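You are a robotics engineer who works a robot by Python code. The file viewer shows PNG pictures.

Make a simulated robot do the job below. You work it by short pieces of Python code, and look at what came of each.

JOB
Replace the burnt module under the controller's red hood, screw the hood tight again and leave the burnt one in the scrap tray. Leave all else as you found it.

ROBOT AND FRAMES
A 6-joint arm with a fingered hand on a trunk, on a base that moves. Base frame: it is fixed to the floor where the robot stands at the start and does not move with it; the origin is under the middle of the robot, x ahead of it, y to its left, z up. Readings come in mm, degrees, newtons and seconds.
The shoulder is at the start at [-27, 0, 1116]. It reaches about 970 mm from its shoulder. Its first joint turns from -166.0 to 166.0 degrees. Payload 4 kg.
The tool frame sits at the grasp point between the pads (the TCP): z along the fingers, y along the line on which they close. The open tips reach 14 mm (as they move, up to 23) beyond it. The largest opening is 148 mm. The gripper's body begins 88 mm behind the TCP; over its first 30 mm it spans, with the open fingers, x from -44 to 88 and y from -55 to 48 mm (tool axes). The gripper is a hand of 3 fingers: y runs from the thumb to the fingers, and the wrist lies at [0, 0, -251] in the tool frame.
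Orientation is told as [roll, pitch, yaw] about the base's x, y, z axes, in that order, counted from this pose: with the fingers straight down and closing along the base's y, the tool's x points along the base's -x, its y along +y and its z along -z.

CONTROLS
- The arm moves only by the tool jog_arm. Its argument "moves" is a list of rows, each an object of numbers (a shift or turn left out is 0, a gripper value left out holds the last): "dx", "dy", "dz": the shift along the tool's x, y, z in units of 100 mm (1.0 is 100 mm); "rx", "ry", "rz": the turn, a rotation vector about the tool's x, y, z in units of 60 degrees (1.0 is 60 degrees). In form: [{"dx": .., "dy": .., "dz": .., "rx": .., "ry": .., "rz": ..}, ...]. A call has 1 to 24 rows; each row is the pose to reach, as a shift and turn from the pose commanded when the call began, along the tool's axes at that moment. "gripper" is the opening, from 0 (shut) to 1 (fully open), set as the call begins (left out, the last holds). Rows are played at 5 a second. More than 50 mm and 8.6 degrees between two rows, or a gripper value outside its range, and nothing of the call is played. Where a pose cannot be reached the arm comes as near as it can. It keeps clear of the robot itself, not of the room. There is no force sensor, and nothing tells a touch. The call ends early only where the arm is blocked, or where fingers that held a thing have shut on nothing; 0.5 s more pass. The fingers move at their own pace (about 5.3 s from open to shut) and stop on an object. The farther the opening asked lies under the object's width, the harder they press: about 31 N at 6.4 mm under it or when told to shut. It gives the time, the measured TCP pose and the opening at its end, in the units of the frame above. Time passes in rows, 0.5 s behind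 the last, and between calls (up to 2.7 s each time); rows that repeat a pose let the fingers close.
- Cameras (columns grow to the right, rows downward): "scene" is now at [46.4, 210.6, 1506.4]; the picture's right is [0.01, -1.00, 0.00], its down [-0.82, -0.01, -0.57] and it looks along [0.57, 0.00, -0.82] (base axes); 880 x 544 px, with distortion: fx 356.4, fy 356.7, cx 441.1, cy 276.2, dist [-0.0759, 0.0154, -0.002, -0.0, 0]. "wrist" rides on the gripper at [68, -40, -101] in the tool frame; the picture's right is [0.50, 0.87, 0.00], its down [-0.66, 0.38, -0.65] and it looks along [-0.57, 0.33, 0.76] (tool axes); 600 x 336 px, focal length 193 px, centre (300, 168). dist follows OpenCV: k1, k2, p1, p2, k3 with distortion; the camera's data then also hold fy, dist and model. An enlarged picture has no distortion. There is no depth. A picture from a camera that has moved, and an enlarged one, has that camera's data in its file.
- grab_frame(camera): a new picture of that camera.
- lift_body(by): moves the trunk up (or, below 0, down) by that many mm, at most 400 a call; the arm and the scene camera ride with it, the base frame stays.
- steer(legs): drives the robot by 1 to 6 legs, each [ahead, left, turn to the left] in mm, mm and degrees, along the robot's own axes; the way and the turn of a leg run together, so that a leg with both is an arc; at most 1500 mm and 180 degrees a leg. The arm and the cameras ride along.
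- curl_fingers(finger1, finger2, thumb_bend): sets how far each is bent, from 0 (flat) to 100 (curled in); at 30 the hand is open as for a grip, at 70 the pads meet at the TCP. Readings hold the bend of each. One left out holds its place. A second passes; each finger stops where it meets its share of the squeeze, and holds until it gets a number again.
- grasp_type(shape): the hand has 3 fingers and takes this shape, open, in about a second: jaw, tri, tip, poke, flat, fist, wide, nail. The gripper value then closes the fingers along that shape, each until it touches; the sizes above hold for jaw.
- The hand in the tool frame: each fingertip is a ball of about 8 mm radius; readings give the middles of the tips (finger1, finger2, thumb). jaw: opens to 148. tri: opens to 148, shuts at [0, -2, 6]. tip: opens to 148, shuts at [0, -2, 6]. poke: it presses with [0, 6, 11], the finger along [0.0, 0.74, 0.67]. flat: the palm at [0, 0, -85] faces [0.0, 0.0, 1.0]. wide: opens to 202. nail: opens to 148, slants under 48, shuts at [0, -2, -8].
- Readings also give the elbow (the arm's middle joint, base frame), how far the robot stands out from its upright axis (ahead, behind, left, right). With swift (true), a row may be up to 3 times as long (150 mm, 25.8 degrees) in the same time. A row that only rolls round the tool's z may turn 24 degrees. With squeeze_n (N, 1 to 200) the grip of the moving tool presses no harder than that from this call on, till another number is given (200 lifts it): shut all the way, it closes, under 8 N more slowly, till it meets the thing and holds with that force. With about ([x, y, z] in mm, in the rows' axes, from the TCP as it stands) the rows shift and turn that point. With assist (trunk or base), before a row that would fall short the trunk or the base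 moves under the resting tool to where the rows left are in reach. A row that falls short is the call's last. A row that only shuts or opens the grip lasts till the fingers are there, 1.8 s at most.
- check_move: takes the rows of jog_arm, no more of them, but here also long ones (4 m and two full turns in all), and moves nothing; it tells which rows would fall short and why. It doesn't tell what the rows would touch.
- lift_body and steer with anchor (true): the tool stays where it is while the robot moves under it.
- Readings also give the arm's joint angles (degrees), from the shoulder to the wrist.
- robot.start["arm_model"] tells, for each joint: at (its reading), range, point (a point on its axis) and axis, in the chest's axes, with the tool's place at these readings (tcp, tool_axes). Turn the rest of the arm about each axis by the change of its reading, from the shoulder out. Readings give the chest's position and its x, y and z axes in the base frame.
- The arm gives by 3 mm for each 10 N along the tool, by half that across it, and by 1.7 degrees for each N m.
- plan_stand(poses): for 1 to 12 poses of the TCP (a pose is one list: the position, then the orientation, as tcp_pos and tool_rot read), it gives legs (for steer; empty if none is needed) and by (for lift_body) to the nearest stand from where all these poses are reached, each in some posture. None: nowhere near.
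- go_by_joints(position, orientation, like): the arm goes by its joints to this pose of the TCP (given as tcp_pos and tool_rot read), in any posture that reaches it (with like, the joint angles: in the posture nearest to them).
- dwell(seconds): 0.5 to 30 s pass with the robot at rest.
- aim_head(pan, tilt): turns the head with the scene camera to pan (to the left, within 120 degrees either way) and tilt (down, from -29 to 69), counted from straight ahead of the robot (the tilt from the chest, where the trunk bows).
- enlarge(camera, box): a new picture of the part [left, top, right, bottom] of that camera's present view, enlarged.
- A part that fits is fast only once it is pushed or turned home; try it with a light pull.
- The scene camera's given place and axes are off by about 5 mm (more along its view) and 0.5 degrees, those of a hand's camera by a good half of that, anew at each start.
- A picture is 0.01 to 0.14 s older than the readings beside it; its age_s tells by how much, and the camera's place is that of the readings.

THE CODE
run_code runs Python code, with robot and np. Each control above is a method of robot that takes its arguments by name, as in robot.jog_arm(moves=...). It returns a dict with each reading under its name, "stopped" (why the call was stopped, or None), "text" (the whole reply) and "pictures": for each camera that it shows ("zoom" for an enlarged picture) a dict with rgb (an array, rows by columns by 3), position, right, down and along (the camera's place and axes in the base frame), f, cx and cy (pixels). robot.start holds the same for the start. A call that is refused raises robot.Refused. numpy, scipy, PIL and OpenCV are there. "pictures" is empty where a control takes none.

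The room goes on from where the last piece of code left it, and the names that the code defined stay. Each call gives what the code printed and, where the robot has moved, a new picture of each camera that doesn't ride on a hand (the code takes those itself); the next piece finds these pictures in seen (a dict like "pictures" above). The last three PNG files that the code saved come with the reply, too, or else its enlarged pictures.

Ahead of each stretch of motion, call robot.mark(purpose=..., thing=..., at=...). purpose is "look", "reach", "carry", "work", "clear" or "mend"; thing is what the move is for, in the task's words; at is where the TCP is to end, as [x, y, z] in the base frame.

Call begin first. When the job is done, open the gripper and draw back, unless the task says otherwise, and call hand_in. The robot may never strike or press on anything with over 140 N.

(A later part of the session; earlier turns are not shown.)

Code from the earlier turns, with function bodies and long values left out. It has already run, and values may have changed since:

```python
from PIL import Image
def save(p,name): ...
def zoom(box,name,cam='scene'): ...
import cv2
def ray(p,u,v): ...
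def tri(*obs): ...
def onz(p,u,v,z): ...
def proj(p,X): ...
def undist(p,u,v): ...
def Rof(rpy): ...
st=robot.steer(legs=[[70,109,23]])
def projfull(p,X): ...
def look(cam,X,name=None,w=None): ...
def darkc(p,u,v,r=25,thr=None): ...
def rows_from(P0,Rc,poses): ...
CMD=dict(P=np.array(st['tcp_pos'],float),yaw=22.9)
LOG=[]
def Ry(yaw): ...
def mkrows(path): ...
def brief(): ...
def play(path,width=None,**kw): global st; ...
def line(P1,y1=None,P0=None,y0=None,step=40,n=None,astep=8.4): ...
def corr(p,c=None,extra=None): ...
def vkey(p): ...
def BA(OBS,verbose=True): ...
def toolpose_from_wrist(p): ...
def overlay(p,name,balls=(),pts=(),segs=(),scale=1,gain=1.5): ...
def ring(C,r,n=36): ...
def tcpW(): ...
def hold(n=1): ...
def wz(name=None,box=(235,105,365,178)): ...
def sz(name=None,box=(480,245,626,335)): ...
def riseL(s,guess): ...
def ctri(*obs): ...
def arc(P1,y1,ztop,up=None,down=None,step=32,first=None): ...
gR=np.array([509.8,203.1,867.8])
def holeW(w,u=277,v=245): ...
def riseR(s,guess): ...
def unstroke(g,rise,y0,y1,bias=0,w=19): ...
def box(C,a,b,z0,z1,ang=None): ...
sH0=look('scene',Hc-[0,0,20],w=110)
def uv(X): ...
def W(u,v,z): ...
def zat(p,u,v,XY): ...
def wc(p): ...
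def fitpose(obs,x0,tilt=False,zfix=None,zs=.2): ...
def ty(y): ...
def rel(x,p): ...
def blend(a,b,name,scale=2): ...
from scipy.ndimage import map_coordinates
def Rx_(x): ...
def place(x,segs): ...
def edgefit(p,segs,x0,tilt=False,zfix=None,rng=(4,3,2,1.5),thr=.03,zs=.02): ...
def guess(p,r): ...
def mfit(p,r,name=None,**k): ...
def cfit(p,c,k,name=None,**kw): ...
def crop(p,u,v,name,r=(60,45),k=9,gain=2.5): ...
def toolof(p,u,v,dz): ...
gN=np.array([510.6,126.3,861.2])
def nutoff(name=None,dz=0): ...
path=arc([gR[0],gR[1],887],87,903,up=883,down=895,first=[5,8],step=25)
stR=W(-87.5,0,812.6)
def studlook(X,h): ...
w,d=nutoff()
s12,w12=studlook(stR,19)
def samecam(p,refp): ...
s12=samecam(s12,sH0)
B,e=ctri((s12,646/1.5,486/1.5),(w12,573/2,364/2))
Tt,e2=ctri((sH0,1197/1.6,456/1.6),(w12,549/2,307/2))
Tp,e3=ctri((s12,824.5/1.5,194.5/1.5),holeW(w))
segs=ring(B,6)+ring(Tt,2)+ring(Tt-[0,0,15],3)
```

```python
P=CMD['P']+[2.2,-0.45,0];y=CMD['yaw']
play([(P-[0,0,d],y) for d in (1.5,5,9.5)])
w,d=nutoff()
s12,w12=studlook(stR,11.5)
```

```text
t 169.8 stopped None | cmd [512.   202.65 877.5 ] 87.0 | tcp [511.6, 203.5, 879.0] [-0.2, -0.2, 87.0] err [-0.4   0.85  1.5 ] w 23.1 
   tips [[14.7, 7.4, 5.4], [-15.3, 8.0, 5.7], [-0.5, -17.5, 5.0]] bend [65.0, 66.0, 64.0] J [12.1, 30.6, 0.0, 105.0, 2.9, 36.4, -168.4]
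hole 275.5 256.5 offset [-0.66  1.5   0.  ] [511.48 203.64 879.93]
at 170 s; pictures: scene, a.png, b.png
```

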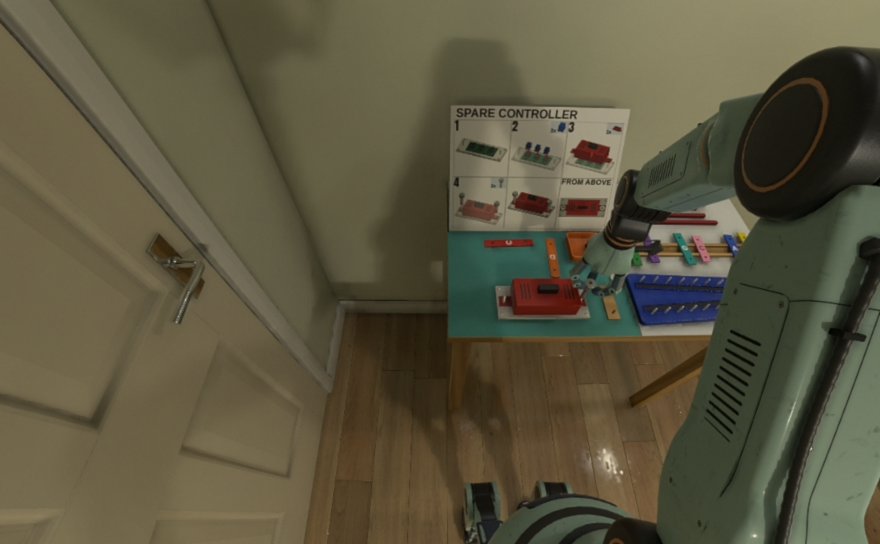

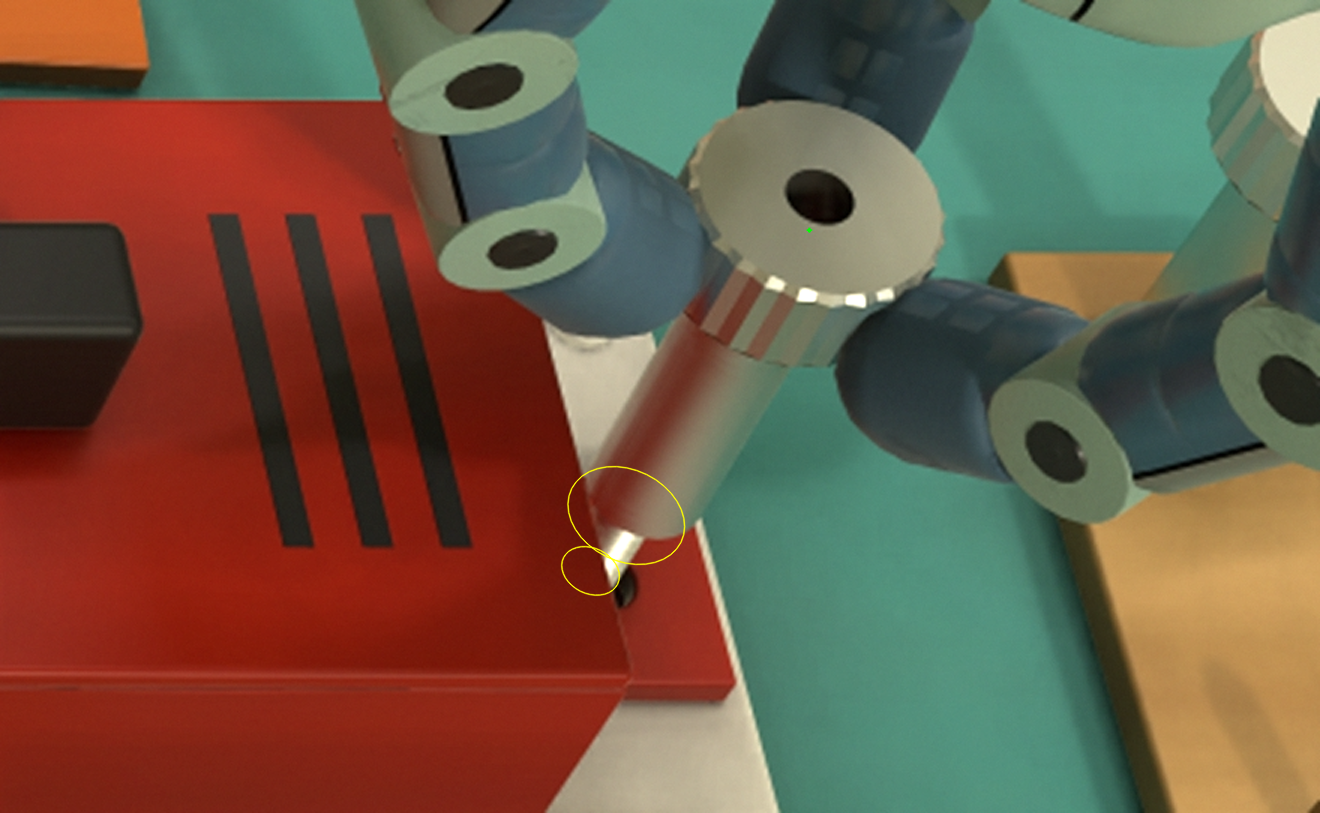

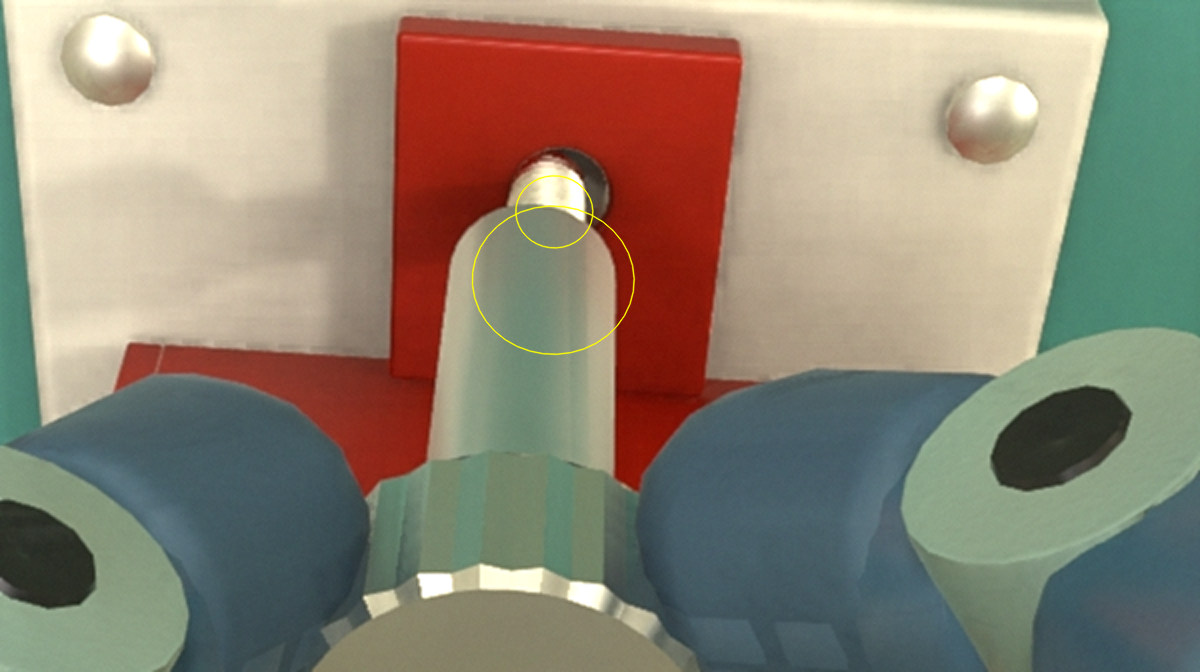

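```python
s12=samecam(s12,sH0)
B,e=ctri((s12,646/1.5,491/1.5),(w12,532/2,280/2));Tp,e3=ctri((s12,821/1.5,197.5/1.5),holeW(w))
base=onz(corr(w12),549/2,204/2,812.05)
r1=ctri((sH0,1169/1.6,350/1.6),(w12,109/2,59/2));r2=ctri((sH0,1253/1.6,674/1.6),(w12,993/2,119/2))
print(B,e,Tp,e3,'base',base,'Tt',Tt,r1,r2, uv((r1[0]+r2[0])/2),uv(B),uv(Tt))
```

```text
[510.35 203.06 826.75] [0.04, 0.04] [510.77 204.17 881.82] [0.15, 0.15] base [508.89 203.56 812.05] Tt [508.75 204.18 827.05] (array([543.26, 209.77, 808.84]), [0.1, 0.1]) (array([480.89, 183.  , 808.67]), [0.08, 0.08]) [-95.73   0.55 808.75] [-88.92   1.59 826.75] [-87.26   0.56 827.05]
at 170 s; pictures: none, as the robot has not moved
```

```python
robot.mark(purpose='mend',thing='right thumb nut onto its stud',at=[510.4,203.4,877.5])
y=CMD['yaw']
play([(np.array([511.2,203.0,881.6]),y),(np.array([510.4,203.4,881.2]),y),(np.array([510.4,203.4,879.3]),y),(np.array([510.4,203.4,877.5]),y)])
w,d=nutoff()
s12,w12=studlook(stR,11.5)
```

```text
t 170.9 stopped None | cmd [510.4 203.4 877.5] 87.0 | tcp [510.0, 203.1, 877.7] [-0.1, -0.1, 87.0] err [-0.4 -0.3  0.2] w 23.1 
   tips [[17.0, 7.8, 5.3], [-14.8, 8.9, 4.1], [-0.5, -17.5, 5.0]] bend [65.0, 66.0, 64.0] J [12.1, 30.7, 0.0, 105.2, 2.9, 36.1, -168.4]
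hole 278.5 251.5 offset [-0.64  0.46  0.  ] [509.23 203.62 877.17]
at 171 s; pictures: scene, a.png, b.png
```

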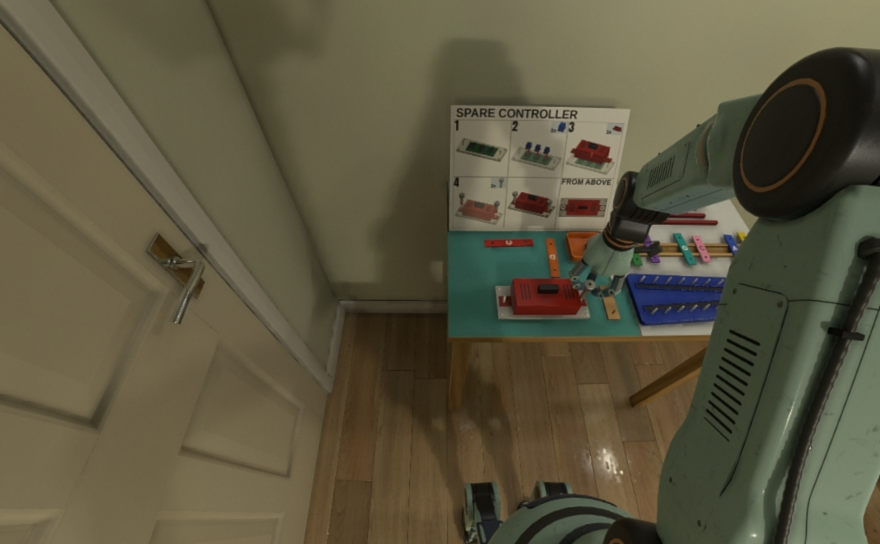

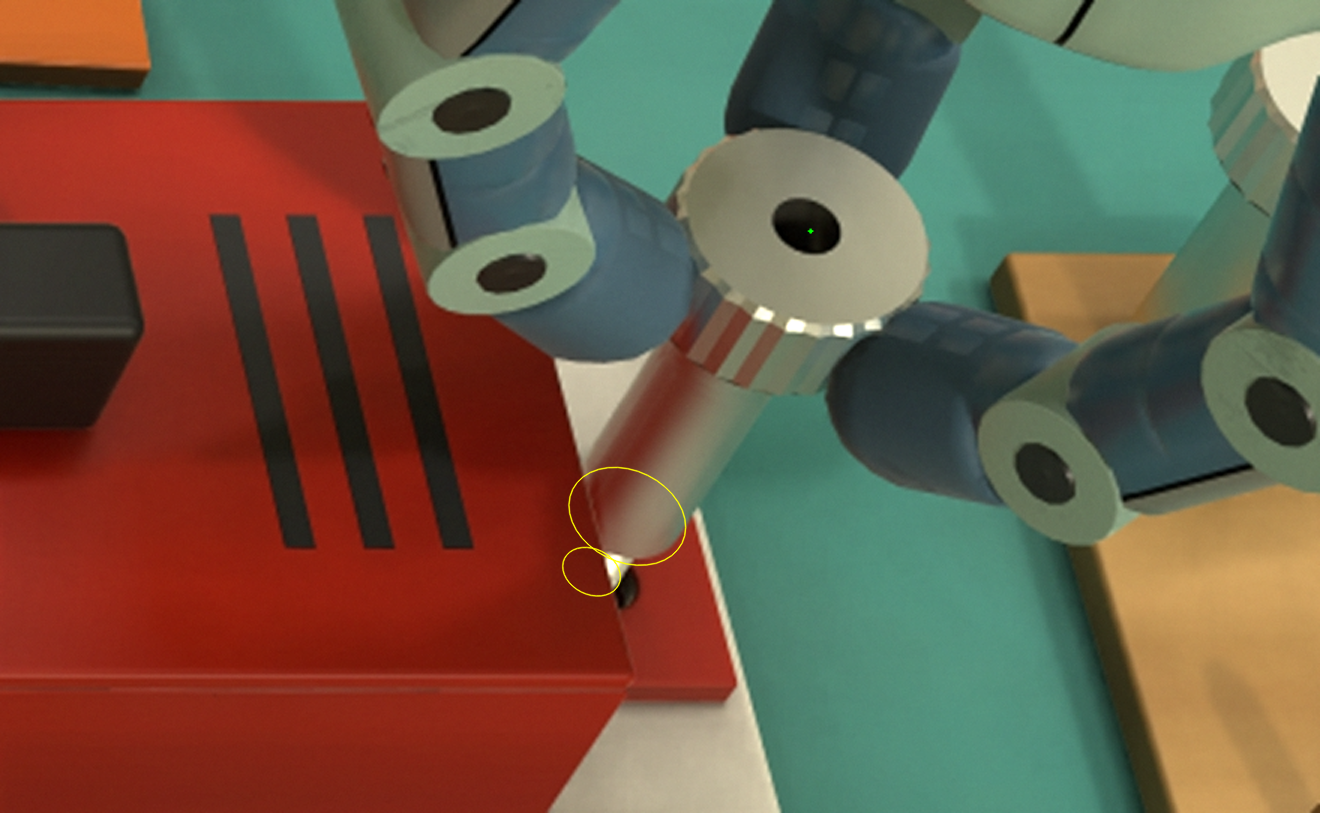

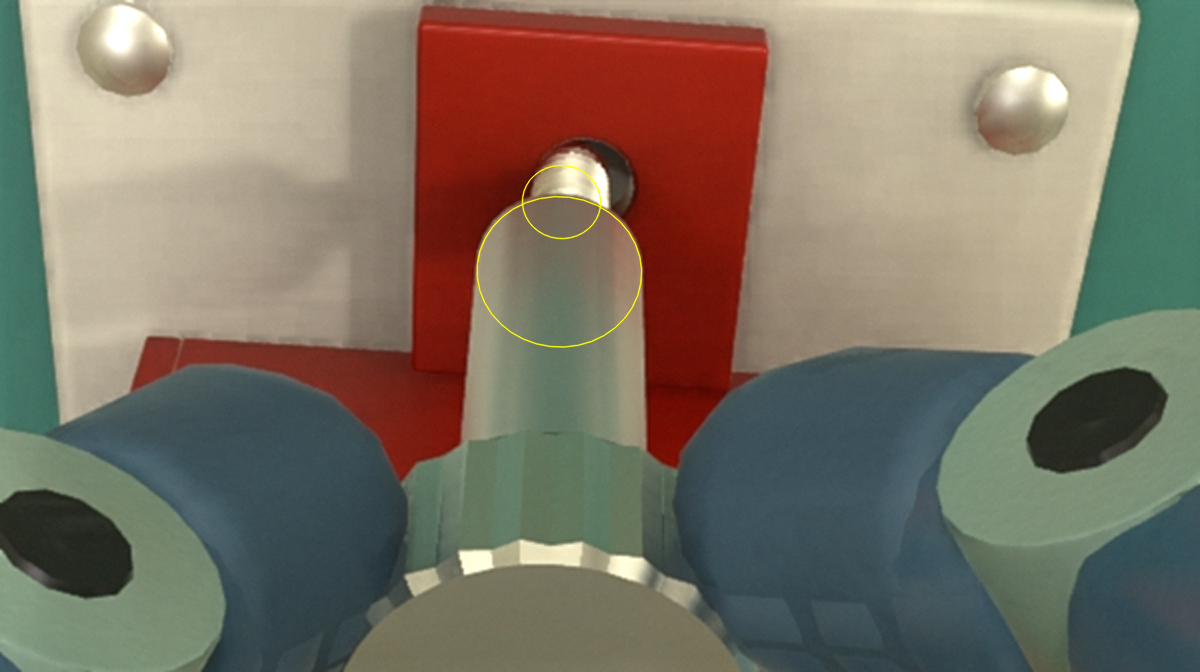

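```python
robot.mark(purpose='work',thing='screw the right thumb nut tight',at=gR.tolist())
Q=gR+[0,0,1.0]
play([(gR+[0.2,0.1,6.5],87),(gR+[0,0,3.5],87),(Q,87)]+line(Q,-248,P0=Q,astep=23.95))
w,d=nutoff('a.png');s6=sz('b.png');rise=riseR(s6,3);print(rise)
```

```text
t 174.7 stopped None | cmd [509.8 203.1 868.8] -248.0 | tcp [510.2, 203.7, 868.7] [0.2, 0.0, 112.0] err [ 0.4  0.6 -0.1] w 23.2 
   tips [[17.0, 7.8, 5.3], [-14.5, 8.1, 5.1], [-0.5, -17.5, 5.0]] bend [65.0, 65.0, 64.0] J [12.1, 31.7, 0.0, 105.3, 2.8, 35.3, 166.7]
hole 277.5 252.5 offset [-0.83  0.38  0.  ] [509.86 203.04 867.82]
3.0657606840983647
at 175 s; pictures: scene, a.png, b.png
```

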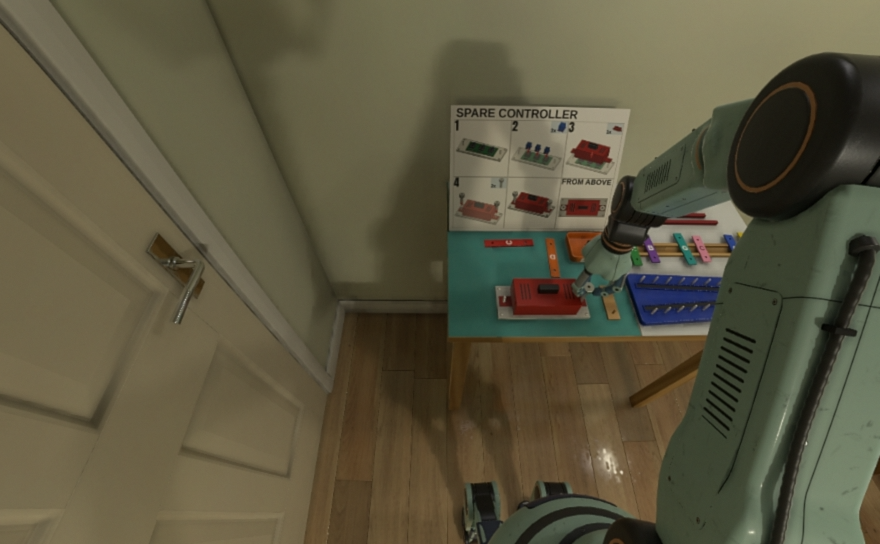

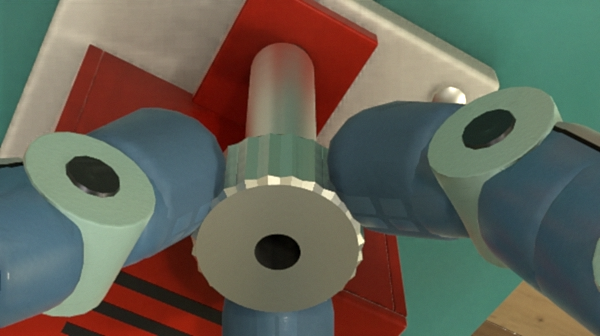

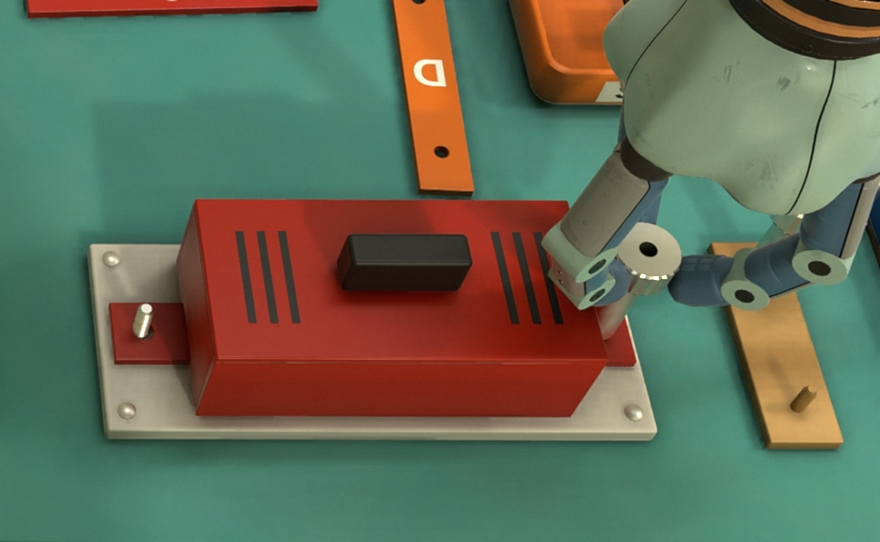

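```python
def instroke(g,rise,y0,y1,w=19,sq=200,rf=None,astep=23.95):
    P=g+[0,0,max(rise-0.6,0)]
    play(hold(1)+[(P,CMD['yaw'])]+line(P,y0,P0=P,astep=23.95),width=34,squeeze_n=sq)
    if rf: print('  free rise',rf(sz(),rise))
    play(hold(1)+line(P,y1,P0=P,astep=astep),width=w)
for i in range(3):
    instroke(gR,rise,87,-248,rf=riseR)
    w,d=nutoff('a.png');s6=sz('b.png');r=riseR(s6,rise-.9);print('RISE',r)
    ok=abs(rise-r-0.93)<0.4 and not st['stopped'] and r>1.0;rise=r
    if not ok: break
```

```text
t 179.0 stopped None | cmd [509.8  203.1  870.27] 87.0 | tcp [508.6, 203.0, 869.3] [0.2, -0.1, 87.3] err [-1.2  -0.1  -0.97] w 35.8 
   tips [[21.7, 12.2, 4.9], [-20.4, 11.9, 5.7], [0.0, -25.2, 5.2]] bend [61.0, 61.0, 60.0] J [12.0, 31.4, 0.0, 105.5, 2.9, 35.3, -168.7]
  free rise 3.0541576559387216
t 183.6 stopped None | cmd [509.8  203.1  870.27] -248.0 | tcp [508.6, 203.6, 868.8] [0.3, 0.0, 112.0] err [-1.2   0.5  -1.47] w 25.5 
   tips [[15.1, 9.4, 3.3], [-13.9, 8.4, 4.4], [0.5, -18.1, 4.2]] bend [66.0, 67.0, 63.0] J [12.1, 31.6, 0.0, 105.4, 3.0, 35.4, 166.5]
hole 271.5 243.5 offset [1.   0.03 0.  ] [508.   203.91 868.88]
RISE 2.1668884598093903
t 188.4 stopped None | cmd [509.8  203.1  869.37] 87.0 | tcp [510.3, 203.4, 868.7] [0.0, 0.2, 86.9] err [ 0.5   0.3  -0.67] w 34.2 
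   tips [[20.8, 12.5, 6.5], [-20.8, 12.2, 6.4], [0.3, -25.2, 6.0]] bend [61.0, 61.0, 60.0] J [12.0, 31.6, 0.0, 105.4, 2.7, 35.2, -168.1]
  free rise 2.2028825507008833
t 193.0 stopped None | cmd [509.8  203.1  869.37] -248.0 | tcp [509.2, 202.5, 867.1] [0.3, -0.1, 112.0] err [-0.6  -0.6  -2.27] w 23.9 
   tips [[15.0, 7.7, 4.4], [-14.2, 8.1, 5.1], [1.0, -17.1, 4.0]] bend [66.0, 66.0, 63.0] J [12.1, 31.8, 0.0, 105.3, 3.0, 35.4, 166.5]
hole 275.5 248.5 offset [-0.07  0.15  0.  ] [508.81 202.34 866.8 ]
RISE 1.163092944283308
t 197.9 stopped None | cmd [509.8  203.1  868.36] 87.0 | tcp [509.2, 203.0, 867.5] [0.1, 0.2, 86.9] err [-0.6  -0.1  -0.86] w 34.6 
   tips [[21.6, 11.6, 5.8], [-22.5, 13.0, 5.9], [0.2, -23.8, 5.4]] bend [61.0, 61.0, 60.0] J [12.0, 31.7, 0.0, 105.3, 2.6, 35.2, -168.1]
  free rise 1.2897222545444764
t 202.6 stopped None | cmd [509.8  203.1  868.36] -248.0 | tcp [509.1, 202.4, 866.6] [0.2, -0.2, 112.2] err [-0.7  -0.7  -1.76] w 22.7 
   tips [[14.3, 8.9, 4.8], [-15.2, 8.6, 5.2], [-0.2, -17.9, 5.1]] bend [65.0, 66.0, 64.0] J [12.2, 31.8, 0.0, 105.3, 3.3, 35.2, 166.1]
hole 274.5 245.5 offset [ 0.45 -0.08  0.  ] [508.36 202.6  865.98]
RISE 0.30154280342898393
at 203 s; pictures: scene, a.png, b.png
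```

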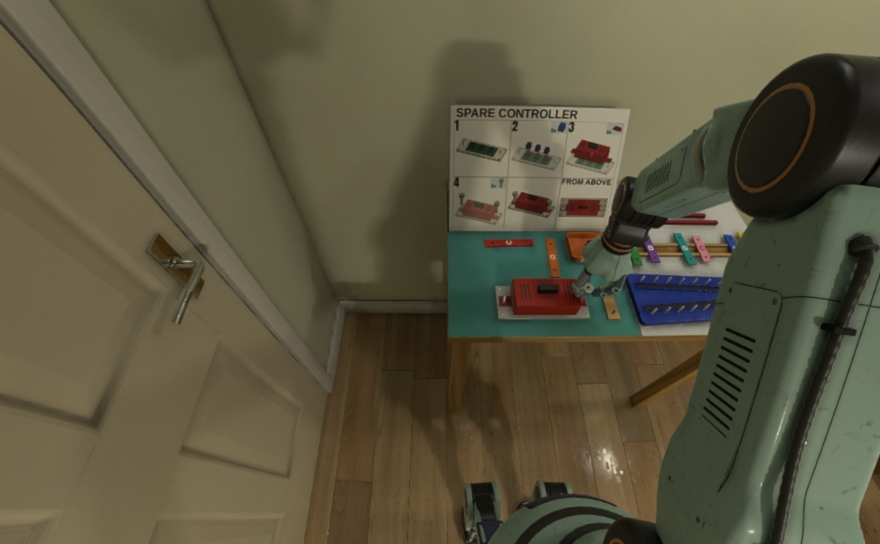

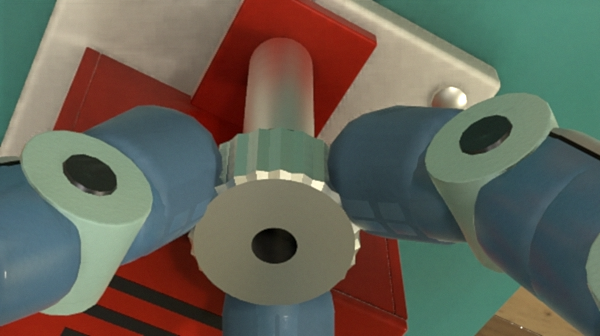

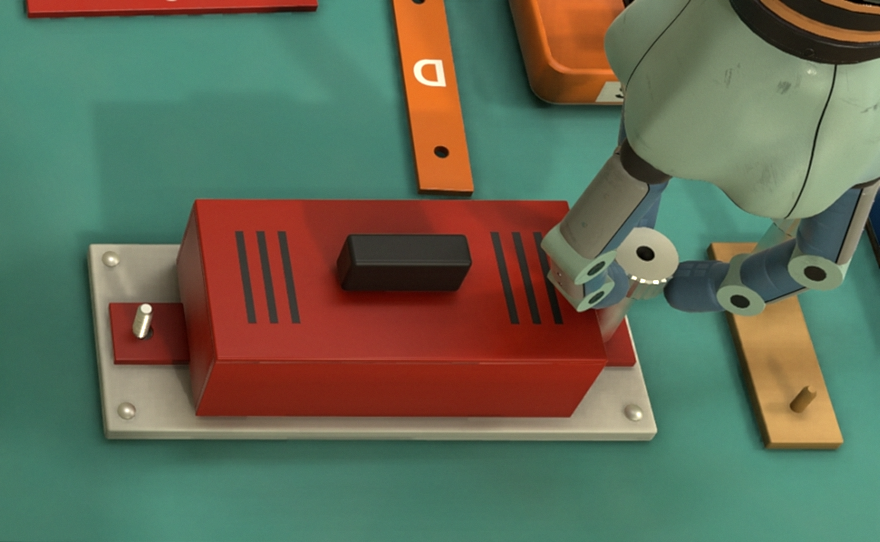

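```python
def lag():
    t=np.array(st['fingertips']);a=np.degrees(np.arctan2(t[:,1],t[:,0]))-[30,150,-90];return a.round(1),round(float(a.mean()),1),round((st['tool_rot'][2]-CMD['yaw']+180)%360-180,1)
play(hold(1)+[(gR,CMD['yaw'])]+line(gR,87,P0=gR,astep=23.95),width=34)
play(hold(1)+line(gR,-3,astep=23.95)+line(gR,-23,y0=-3,astep=10),width=0)
wt1,d=nutoff('a.png');s6=sz('b.png');print(lag())
```

```text
t 207.3 stopped None | cmd [509.8 203.1 867.8] 87.0 | tcp [508.8, 202.6, 867.2] [0.2, 0.1, 87.0] err [-1.  -0.5 -0.6] w 35.2 
   tips [[22.2, 12.1, 6.3], [-22.2, 13.0, 6.0], [0.2, -25.3, 4.8]] bend [61.0, 61.0, 60.0] J [12.0, 31.8, 0.0, 105.3, 2.8, 35.2, -168.3]
t 210.0 stopped None | cmd [509.8 203.1 867.8] -23.0 | tcp [510.3, 203.4, 867.3] [-0.1, -0.2, -23.5] err [ 0.5  0.3 -0.5] w 22.8 
   tips [[14.3, 8.7, 4.9], [-14.1, 8.6, 5.4], [0.0, -17.4, 4.0]] bend [66.0, 66.0, 64.0] J [12.1, 31.8, 0.0, 105.5, 2.9, 34.7, -58.0]
hole 275.5 249.5 offset [ 0.34 -0.04  0.  ] [508.7  202.08 868.54]
(array([ 1.3, -1.4,  0. ]), -0.0, -0.5)
at 210 s; pictures: scene, a.png, b.png
```

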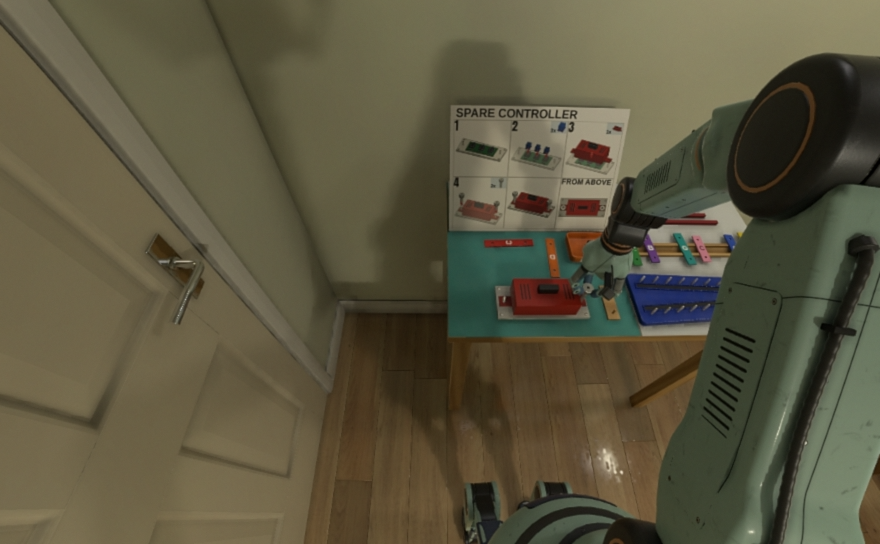

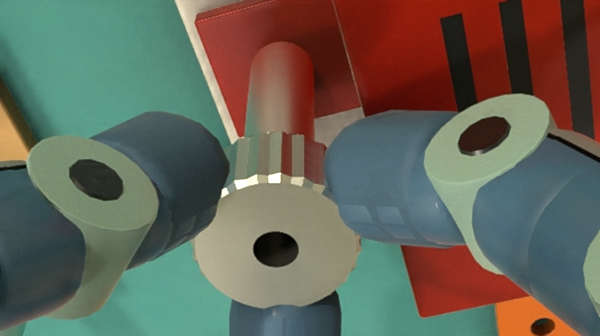

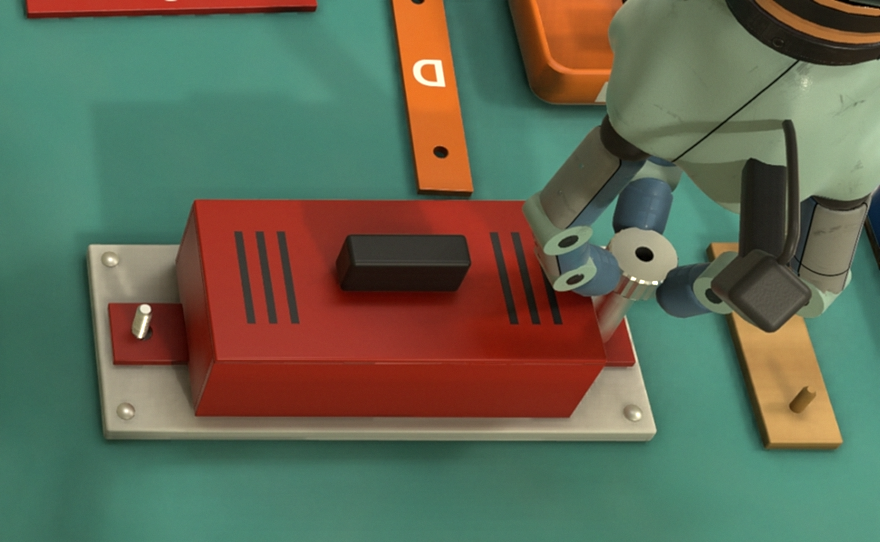

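```python
print(riseR(s6,0))
def pins(w): return np.array([darkc(w,97,179,34)[1:],darkc(w,485,135,34)[1:]]).round(1).ravel()
print(pins(wt1))
for i in range(3):
    play(line(gR,CMD['yaw']-18,astep=9.1))
    wt2,d=nutoff('a.png');L=lag();print(L,pins(wt2))
    if abs(L[1])>3 or st['stopped']: break
s6=sz('b.png');blend(wt1,wt2,'c.png')
```

```text
-0.12888498473920995
[ 96.6 180.  484.2 135.5]
t 210.7 stopped None | cmd [509.8 203.1 867.8] -41.0 | tcp [510.3, 203.3, 867.2] [0.2, -0.2, -41.1] err [ 0.5  0.2 -0.6] w 22.8 
   tips [[14.3, 8.7, 4.9], [-14.1, 8.6, 5.4], [0.0, -17.4, 4.0]] bend [66.0, 66.0, 64.0] J [12.1, 31.7, 0.0, 105.6, 2.9, 34.5, -40.3]
hole 276.5 249.5 offset [0.34 0.   0.  ] [509.47 203.51 866.85]
(array([ 1.3, -1.4,  0. ]), -0.0, -0.1) [ 97.8 180.1 484.1 135.9]
t 212.0 stopped None | cmd [509.8 203.1 867.8] -59.0 | tcp [510.2, 203.3, 867.4] [0.1, -0.2, -58.7] err [ 0.4  0.2 -0.4] w 22.7 
   tips [[14.1, 9.3, 5.9], [-14.1, 8.6, 5.4], [0.0, -17.4, 4.0]] bend [66.0, 66.0, 64.0] J [12.0, 31.7, 0.0, 105.6, 2.8, 34.6, -22.6]
hole 275.5 249.5 offset [ 0.25 -0.23  0.  ] [509.33 203.66 866.58]
(array([ 3.4, -1.4,  0. ]), 0.7, 0.3) [ 96.7 179.8 484.4 138.4]
t 212.9 stopped None | cmd [509.8 203.1 867.8] -77.0 | tcp [510.1, 203.2, 867.2] [0.2, -0.1, -77.0] err [ 0.3  0.1 -0.6] w 22.7 
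   tips [[14.1, 9.3, 5.9], [-13.7, 10.2, 4.6], [0.2, -16.5, 4.0]] bend [66.0, 66.0, 64.0] J [12.0, 31.7, 0.0, 105.7, 2.7, 34.5, -4.1]
hole 277.5 249.5 offset [ 0.38 -0.1   0.  ] [507.97 204.12 867.49]
(array([ 3.4, -6.7,  0.7]), -0.9, 0.0) [ 97.2 180.3 484.8 135.5]
at 213 s; pictures: scene, a.png, b.png, c.png
```

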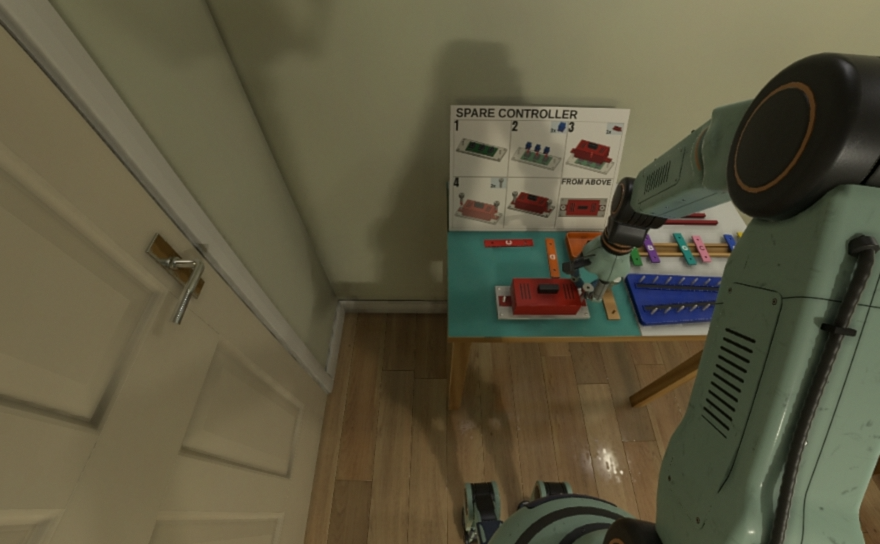

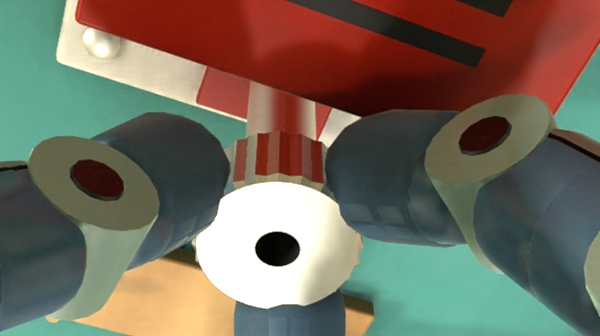

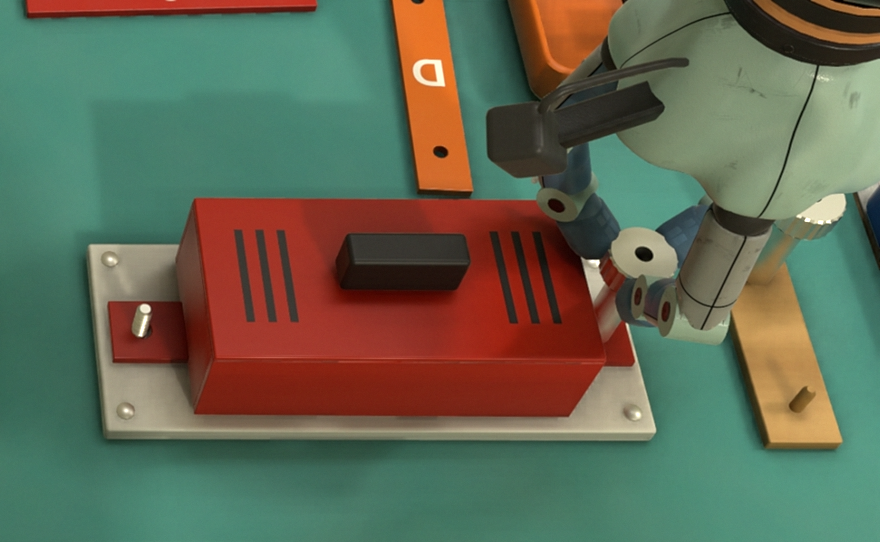

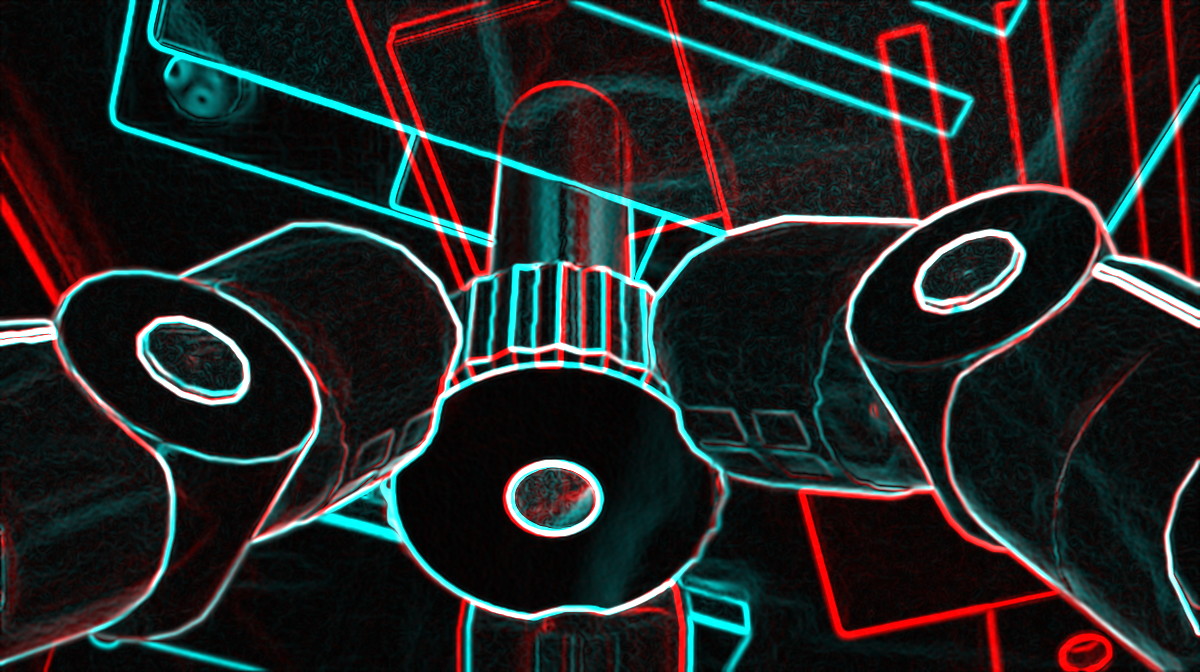

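```python
print(riseR(s6,0))
strip=[wt1,wt2];p0=pins(wt2)
for i in range(4):
    play(line(gR,CMD['yaw']-23,astep=12))
    wt3,d=nutoff('a.png');L=lag();p1=pins(wt3);print(L,p1);strip.append(wt3)
    if abs(L[1])>3 or st['stopped'] or np.abs(p1-p0).max()>5: break
s6=sz('b.png')
def strips(ws,name): Image.fromarray(cv2.resize(np.vstack([np.clip(w['rgb'][105:215,60:530]*1.6,0,255) for w in ws]).astype('uint8'),None,fx=2,fy=2,interpolation=cv2.INTER_CUBIC)).save(name)
strips(strip,'c.png')
```

```text
-0.20807913565720085
t 213.8 stopped None | cmd [509.8 203.1 867.8] -100.0 | tcp [510.0, 203.1, 867.4] [0.2, -0.1, -100.0] err [ 0.2  0.  -0.4] w 22.4 
   tips [[14.6, 6.6, 4.5], [-12.1, 11.4, 5.2], [0.2, -16.5, 4.0]] bend [66.0, 66.0, 64.0] J [12.0, 31.8, 0.0, 105.5, 2.6, 34.7, 18.9]
hole 279.5 248.5 offset [0.53 0.04 0.  ] [509.58 202.73 866.48]
(array([ -5.7, -13.3,   0.7]), -6.1, 0.0) [ 98.8 181.3 482.1 125. ]
at 214 s; pictures: scene, a.png, b.png, c.png
```

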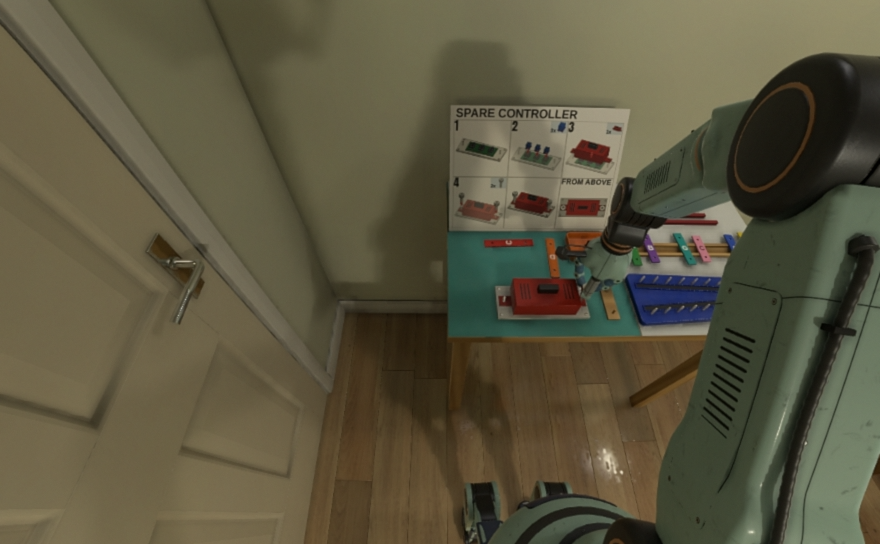

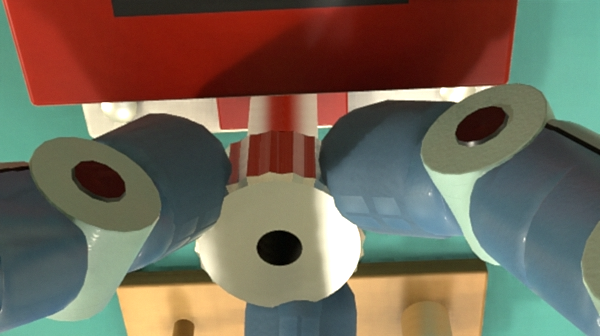

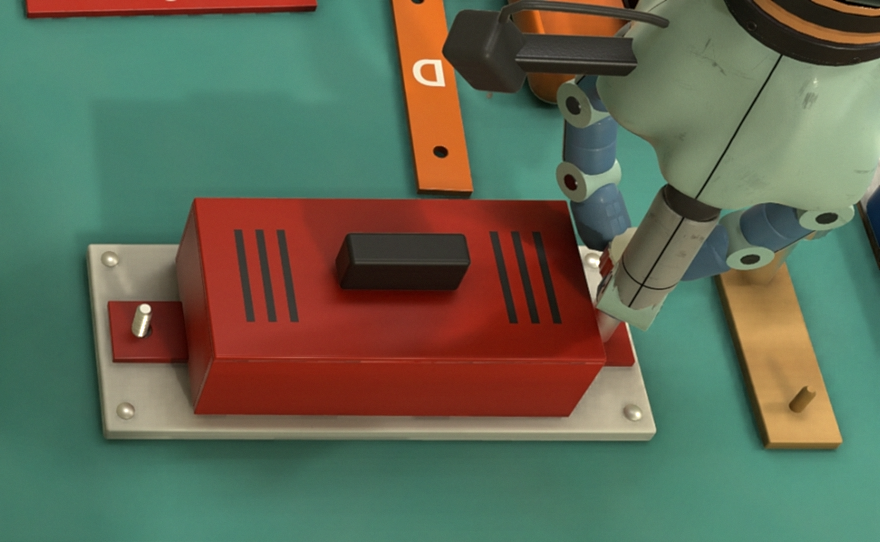

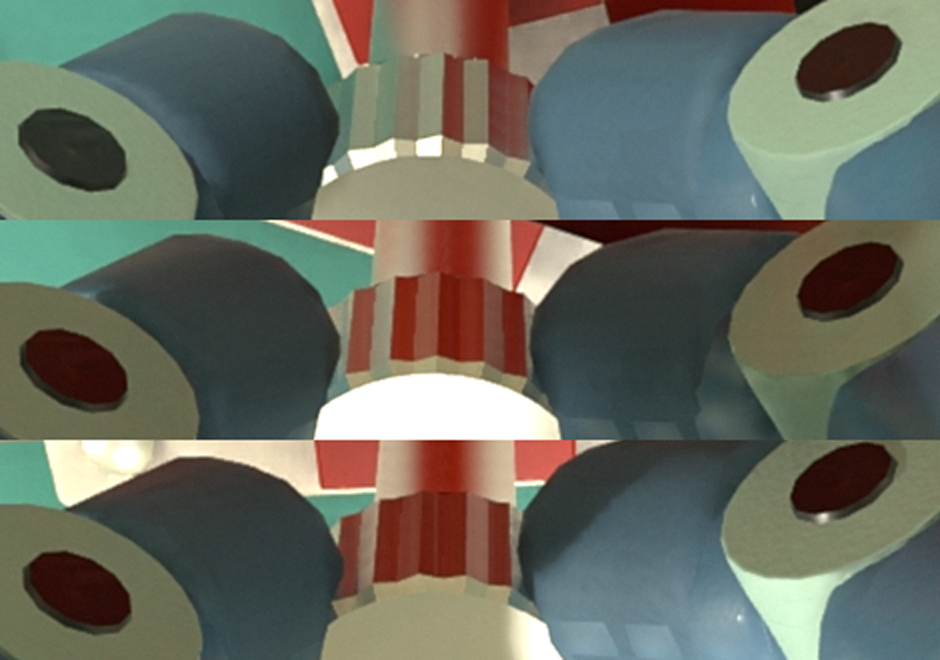

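```python
def knurl(w,zs=(-3,-9)):
    # phase of the knurl ribs in the room, from the outline of the head's far and near rim
    _,u,v=holeW(w);q=corr(wc(w));P,y=w['cmd'];C=onz(q,u,v,P[2]+.8);g=w['rgb'].astype(np.float32)
    a=np.radians(y+210+np.linspace(-28,28,225));pr=0
    for z in np.linspace(*zs,7):
        xy=proj(q,C+np.c_[12.2*np.cos(a),12.2*np.sin(a),0*a+z])-.5
        pr=pr+np.array([map_coordinates(g[...,c],[xy[:,1],xy[:,0]],order=1) for c in range(3)])
    gr=np.linalg.norm(np.gradient(pr,axis=1),axis=0)
    from scipy.signal import find_peaks
    i,_=find_peaks(gr,distance=16,height=gr.max()*.12);return (np.degrees(a[i])%360).round(1)
play(line(gR,CMD['yaw']-13,astep=7))
wt4,d=nutoff('a.png');print(lag(),pins(wt4))
for w in (wt2,wt3,wt4): print(w['cmd'][1],knurl(w))
strips([wt2,wt3,wt4],'b.png')
```

```text
t 214.7 stopped None | cmd [509.8 203.1 867.8] -113.0 | tcp [509.9, 203.5, 867.4] [0.1, -0.2, -113.0] err [ 0.1  0.4 -0.4] w 22.4 
   tips [[13.3, 9.8, 5.1], [-12.7, 9.5, 4.7], [0.2, -16.5, 4.0]] bend [66.0, 66.0, 64.0] J [11.9, 31.7, 0.0, 105.6, 2.5, 34.7, 32.0]
hole 279.5 249.5 offset [ 0.54 -0.27  0.  ] [507.57 203.86 865.3 ]
(array([ 6.4, -6.8,  0.7]), 0.1, 0.0) [100.  182.  485.5 133.5]
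-77.0 [110.  116.5 124.8 131.8 139.5 147.2 154. ]
-100.0 [ 85.8  93.5 101.  111.8 116.  123.2 131.2 137.8]
-113.0 [ 76.2  83.2  91.2  99.  114.  120.8]
at 215 s; pictures: scene, a.png, b.png
```

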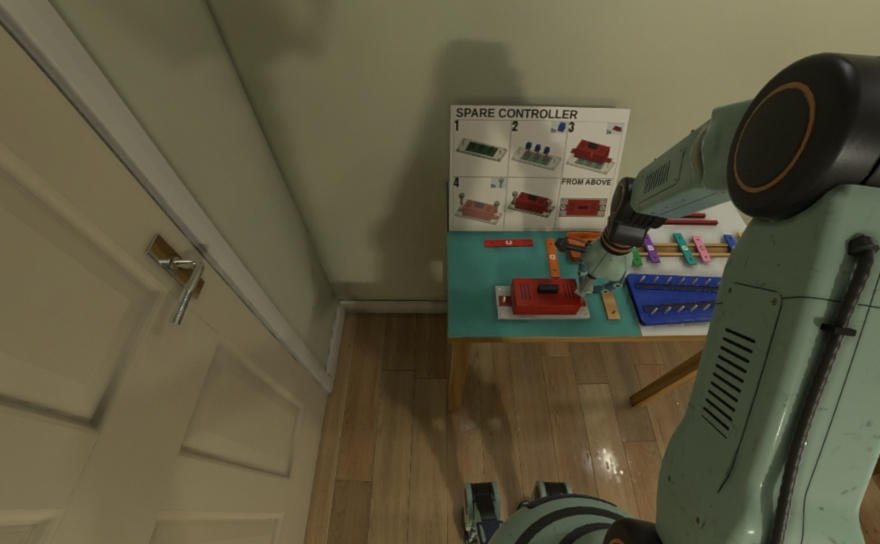

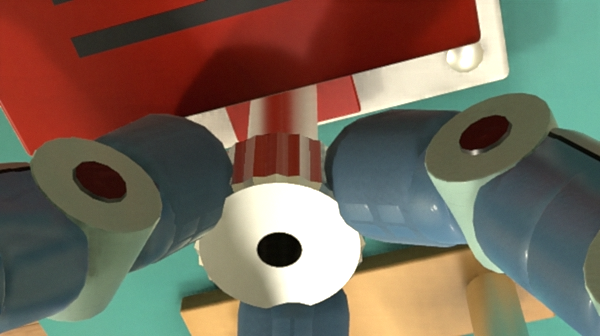

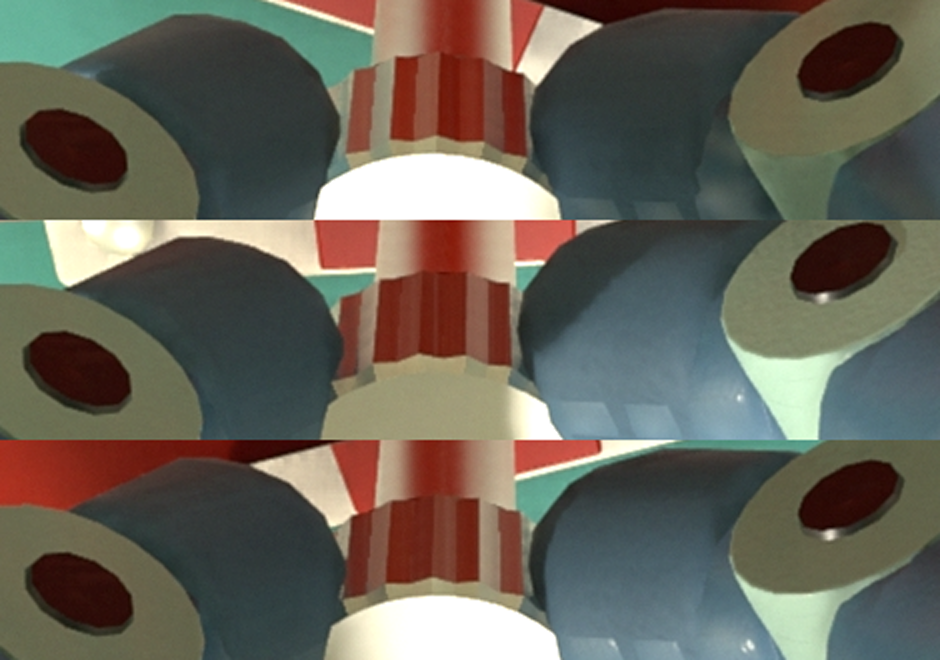

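```python
def unwrap(w,z0=3,z1=-16,span=40):
    _,u,v=holeW(w);q=corr(wc(w));P,y=w['cmd'];C=onz(q,u,v,P[2]+.8);g=w['rgb'].astype(np.float32)
    a,z=np.meshgrid(np.radians(y+210+np.linspace(span,-span,span*24)),np.linspace(z1,z0,200))
    xy=proj(q,(C+np.stack([12.2*np.cos(a),12.2*np.sin(a),z],-1)).reshape(-1,3))-.5
    im=np.stack([map_coordinates(g[...,c],[xy[:,1],xy[:,0]],order=3).reshape(a.shape) for c in range(3)],-1)
    im=np.ascontiguousarray(np.clip(255*(np.clip(im,0,255)*1.3/255)**.6,0,255).astype('uint8'))
    for k_ in range(-30,31,15): cv2.line(im,(span*12+k_*12,0),(span*12+k_*12,14),(0,0,255),2)
    return im
Image.fromarray(np.vstack([unwrap(w) for w in (wt1,wt2,wt3,wt4)])).save('a.png')
for c in LOG[-7:]: print(c[1],c[2]['fingertips'],c[2]['tool_rot'],c[2]['width'])
```

```text
87.0 [[22.2, 12.1, 6.3], [-22.2, 13.0, 6.0], [0.2, -25.3, 4.8]] [0.2, 0.1, 87.0] 35.2
-23.0 [[14.3, 8.7, 4.9], [-14.1, 8.6, 5.4], [0.0, -17.4, 4.0]] [-0.1, -0.2, -23.5] 22.8
-41.0 [[14.3, 8.7, 4.9], [-14.1, 8.6, 5.4], [0.0, -17.4, 4.0]] [0.2, -0.2, -41.1] 22.8
-59.0 [[14.1, 9.3, 5.9], [-14.1, 8.6, 5.4], [0.0, -17.4, 4.0]] [0.1, -0.2, -58.7] 22.7
-77.0 [[14.1, 9.3, 5.9], [-13.7, 10.2, 4.6], [0.2, -16.5, 4.0]] [0.2, -0.1, -77.0] 22.7
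-100.0 [[14.6, 6.6, 4.5], [-12.1, 11.4, 5.2], [0.2, -16.5, 4.0]] [0.2, -0.1, -100.0] 22.4
-113.0 [[13.3, 9.8, 5.1], [-12.7, 9.5, 4.7], [0.2, -16.5, 4.0]] [0.1, -0.2, -113.0] 22.4
at 215 s; pictures: a.png
```

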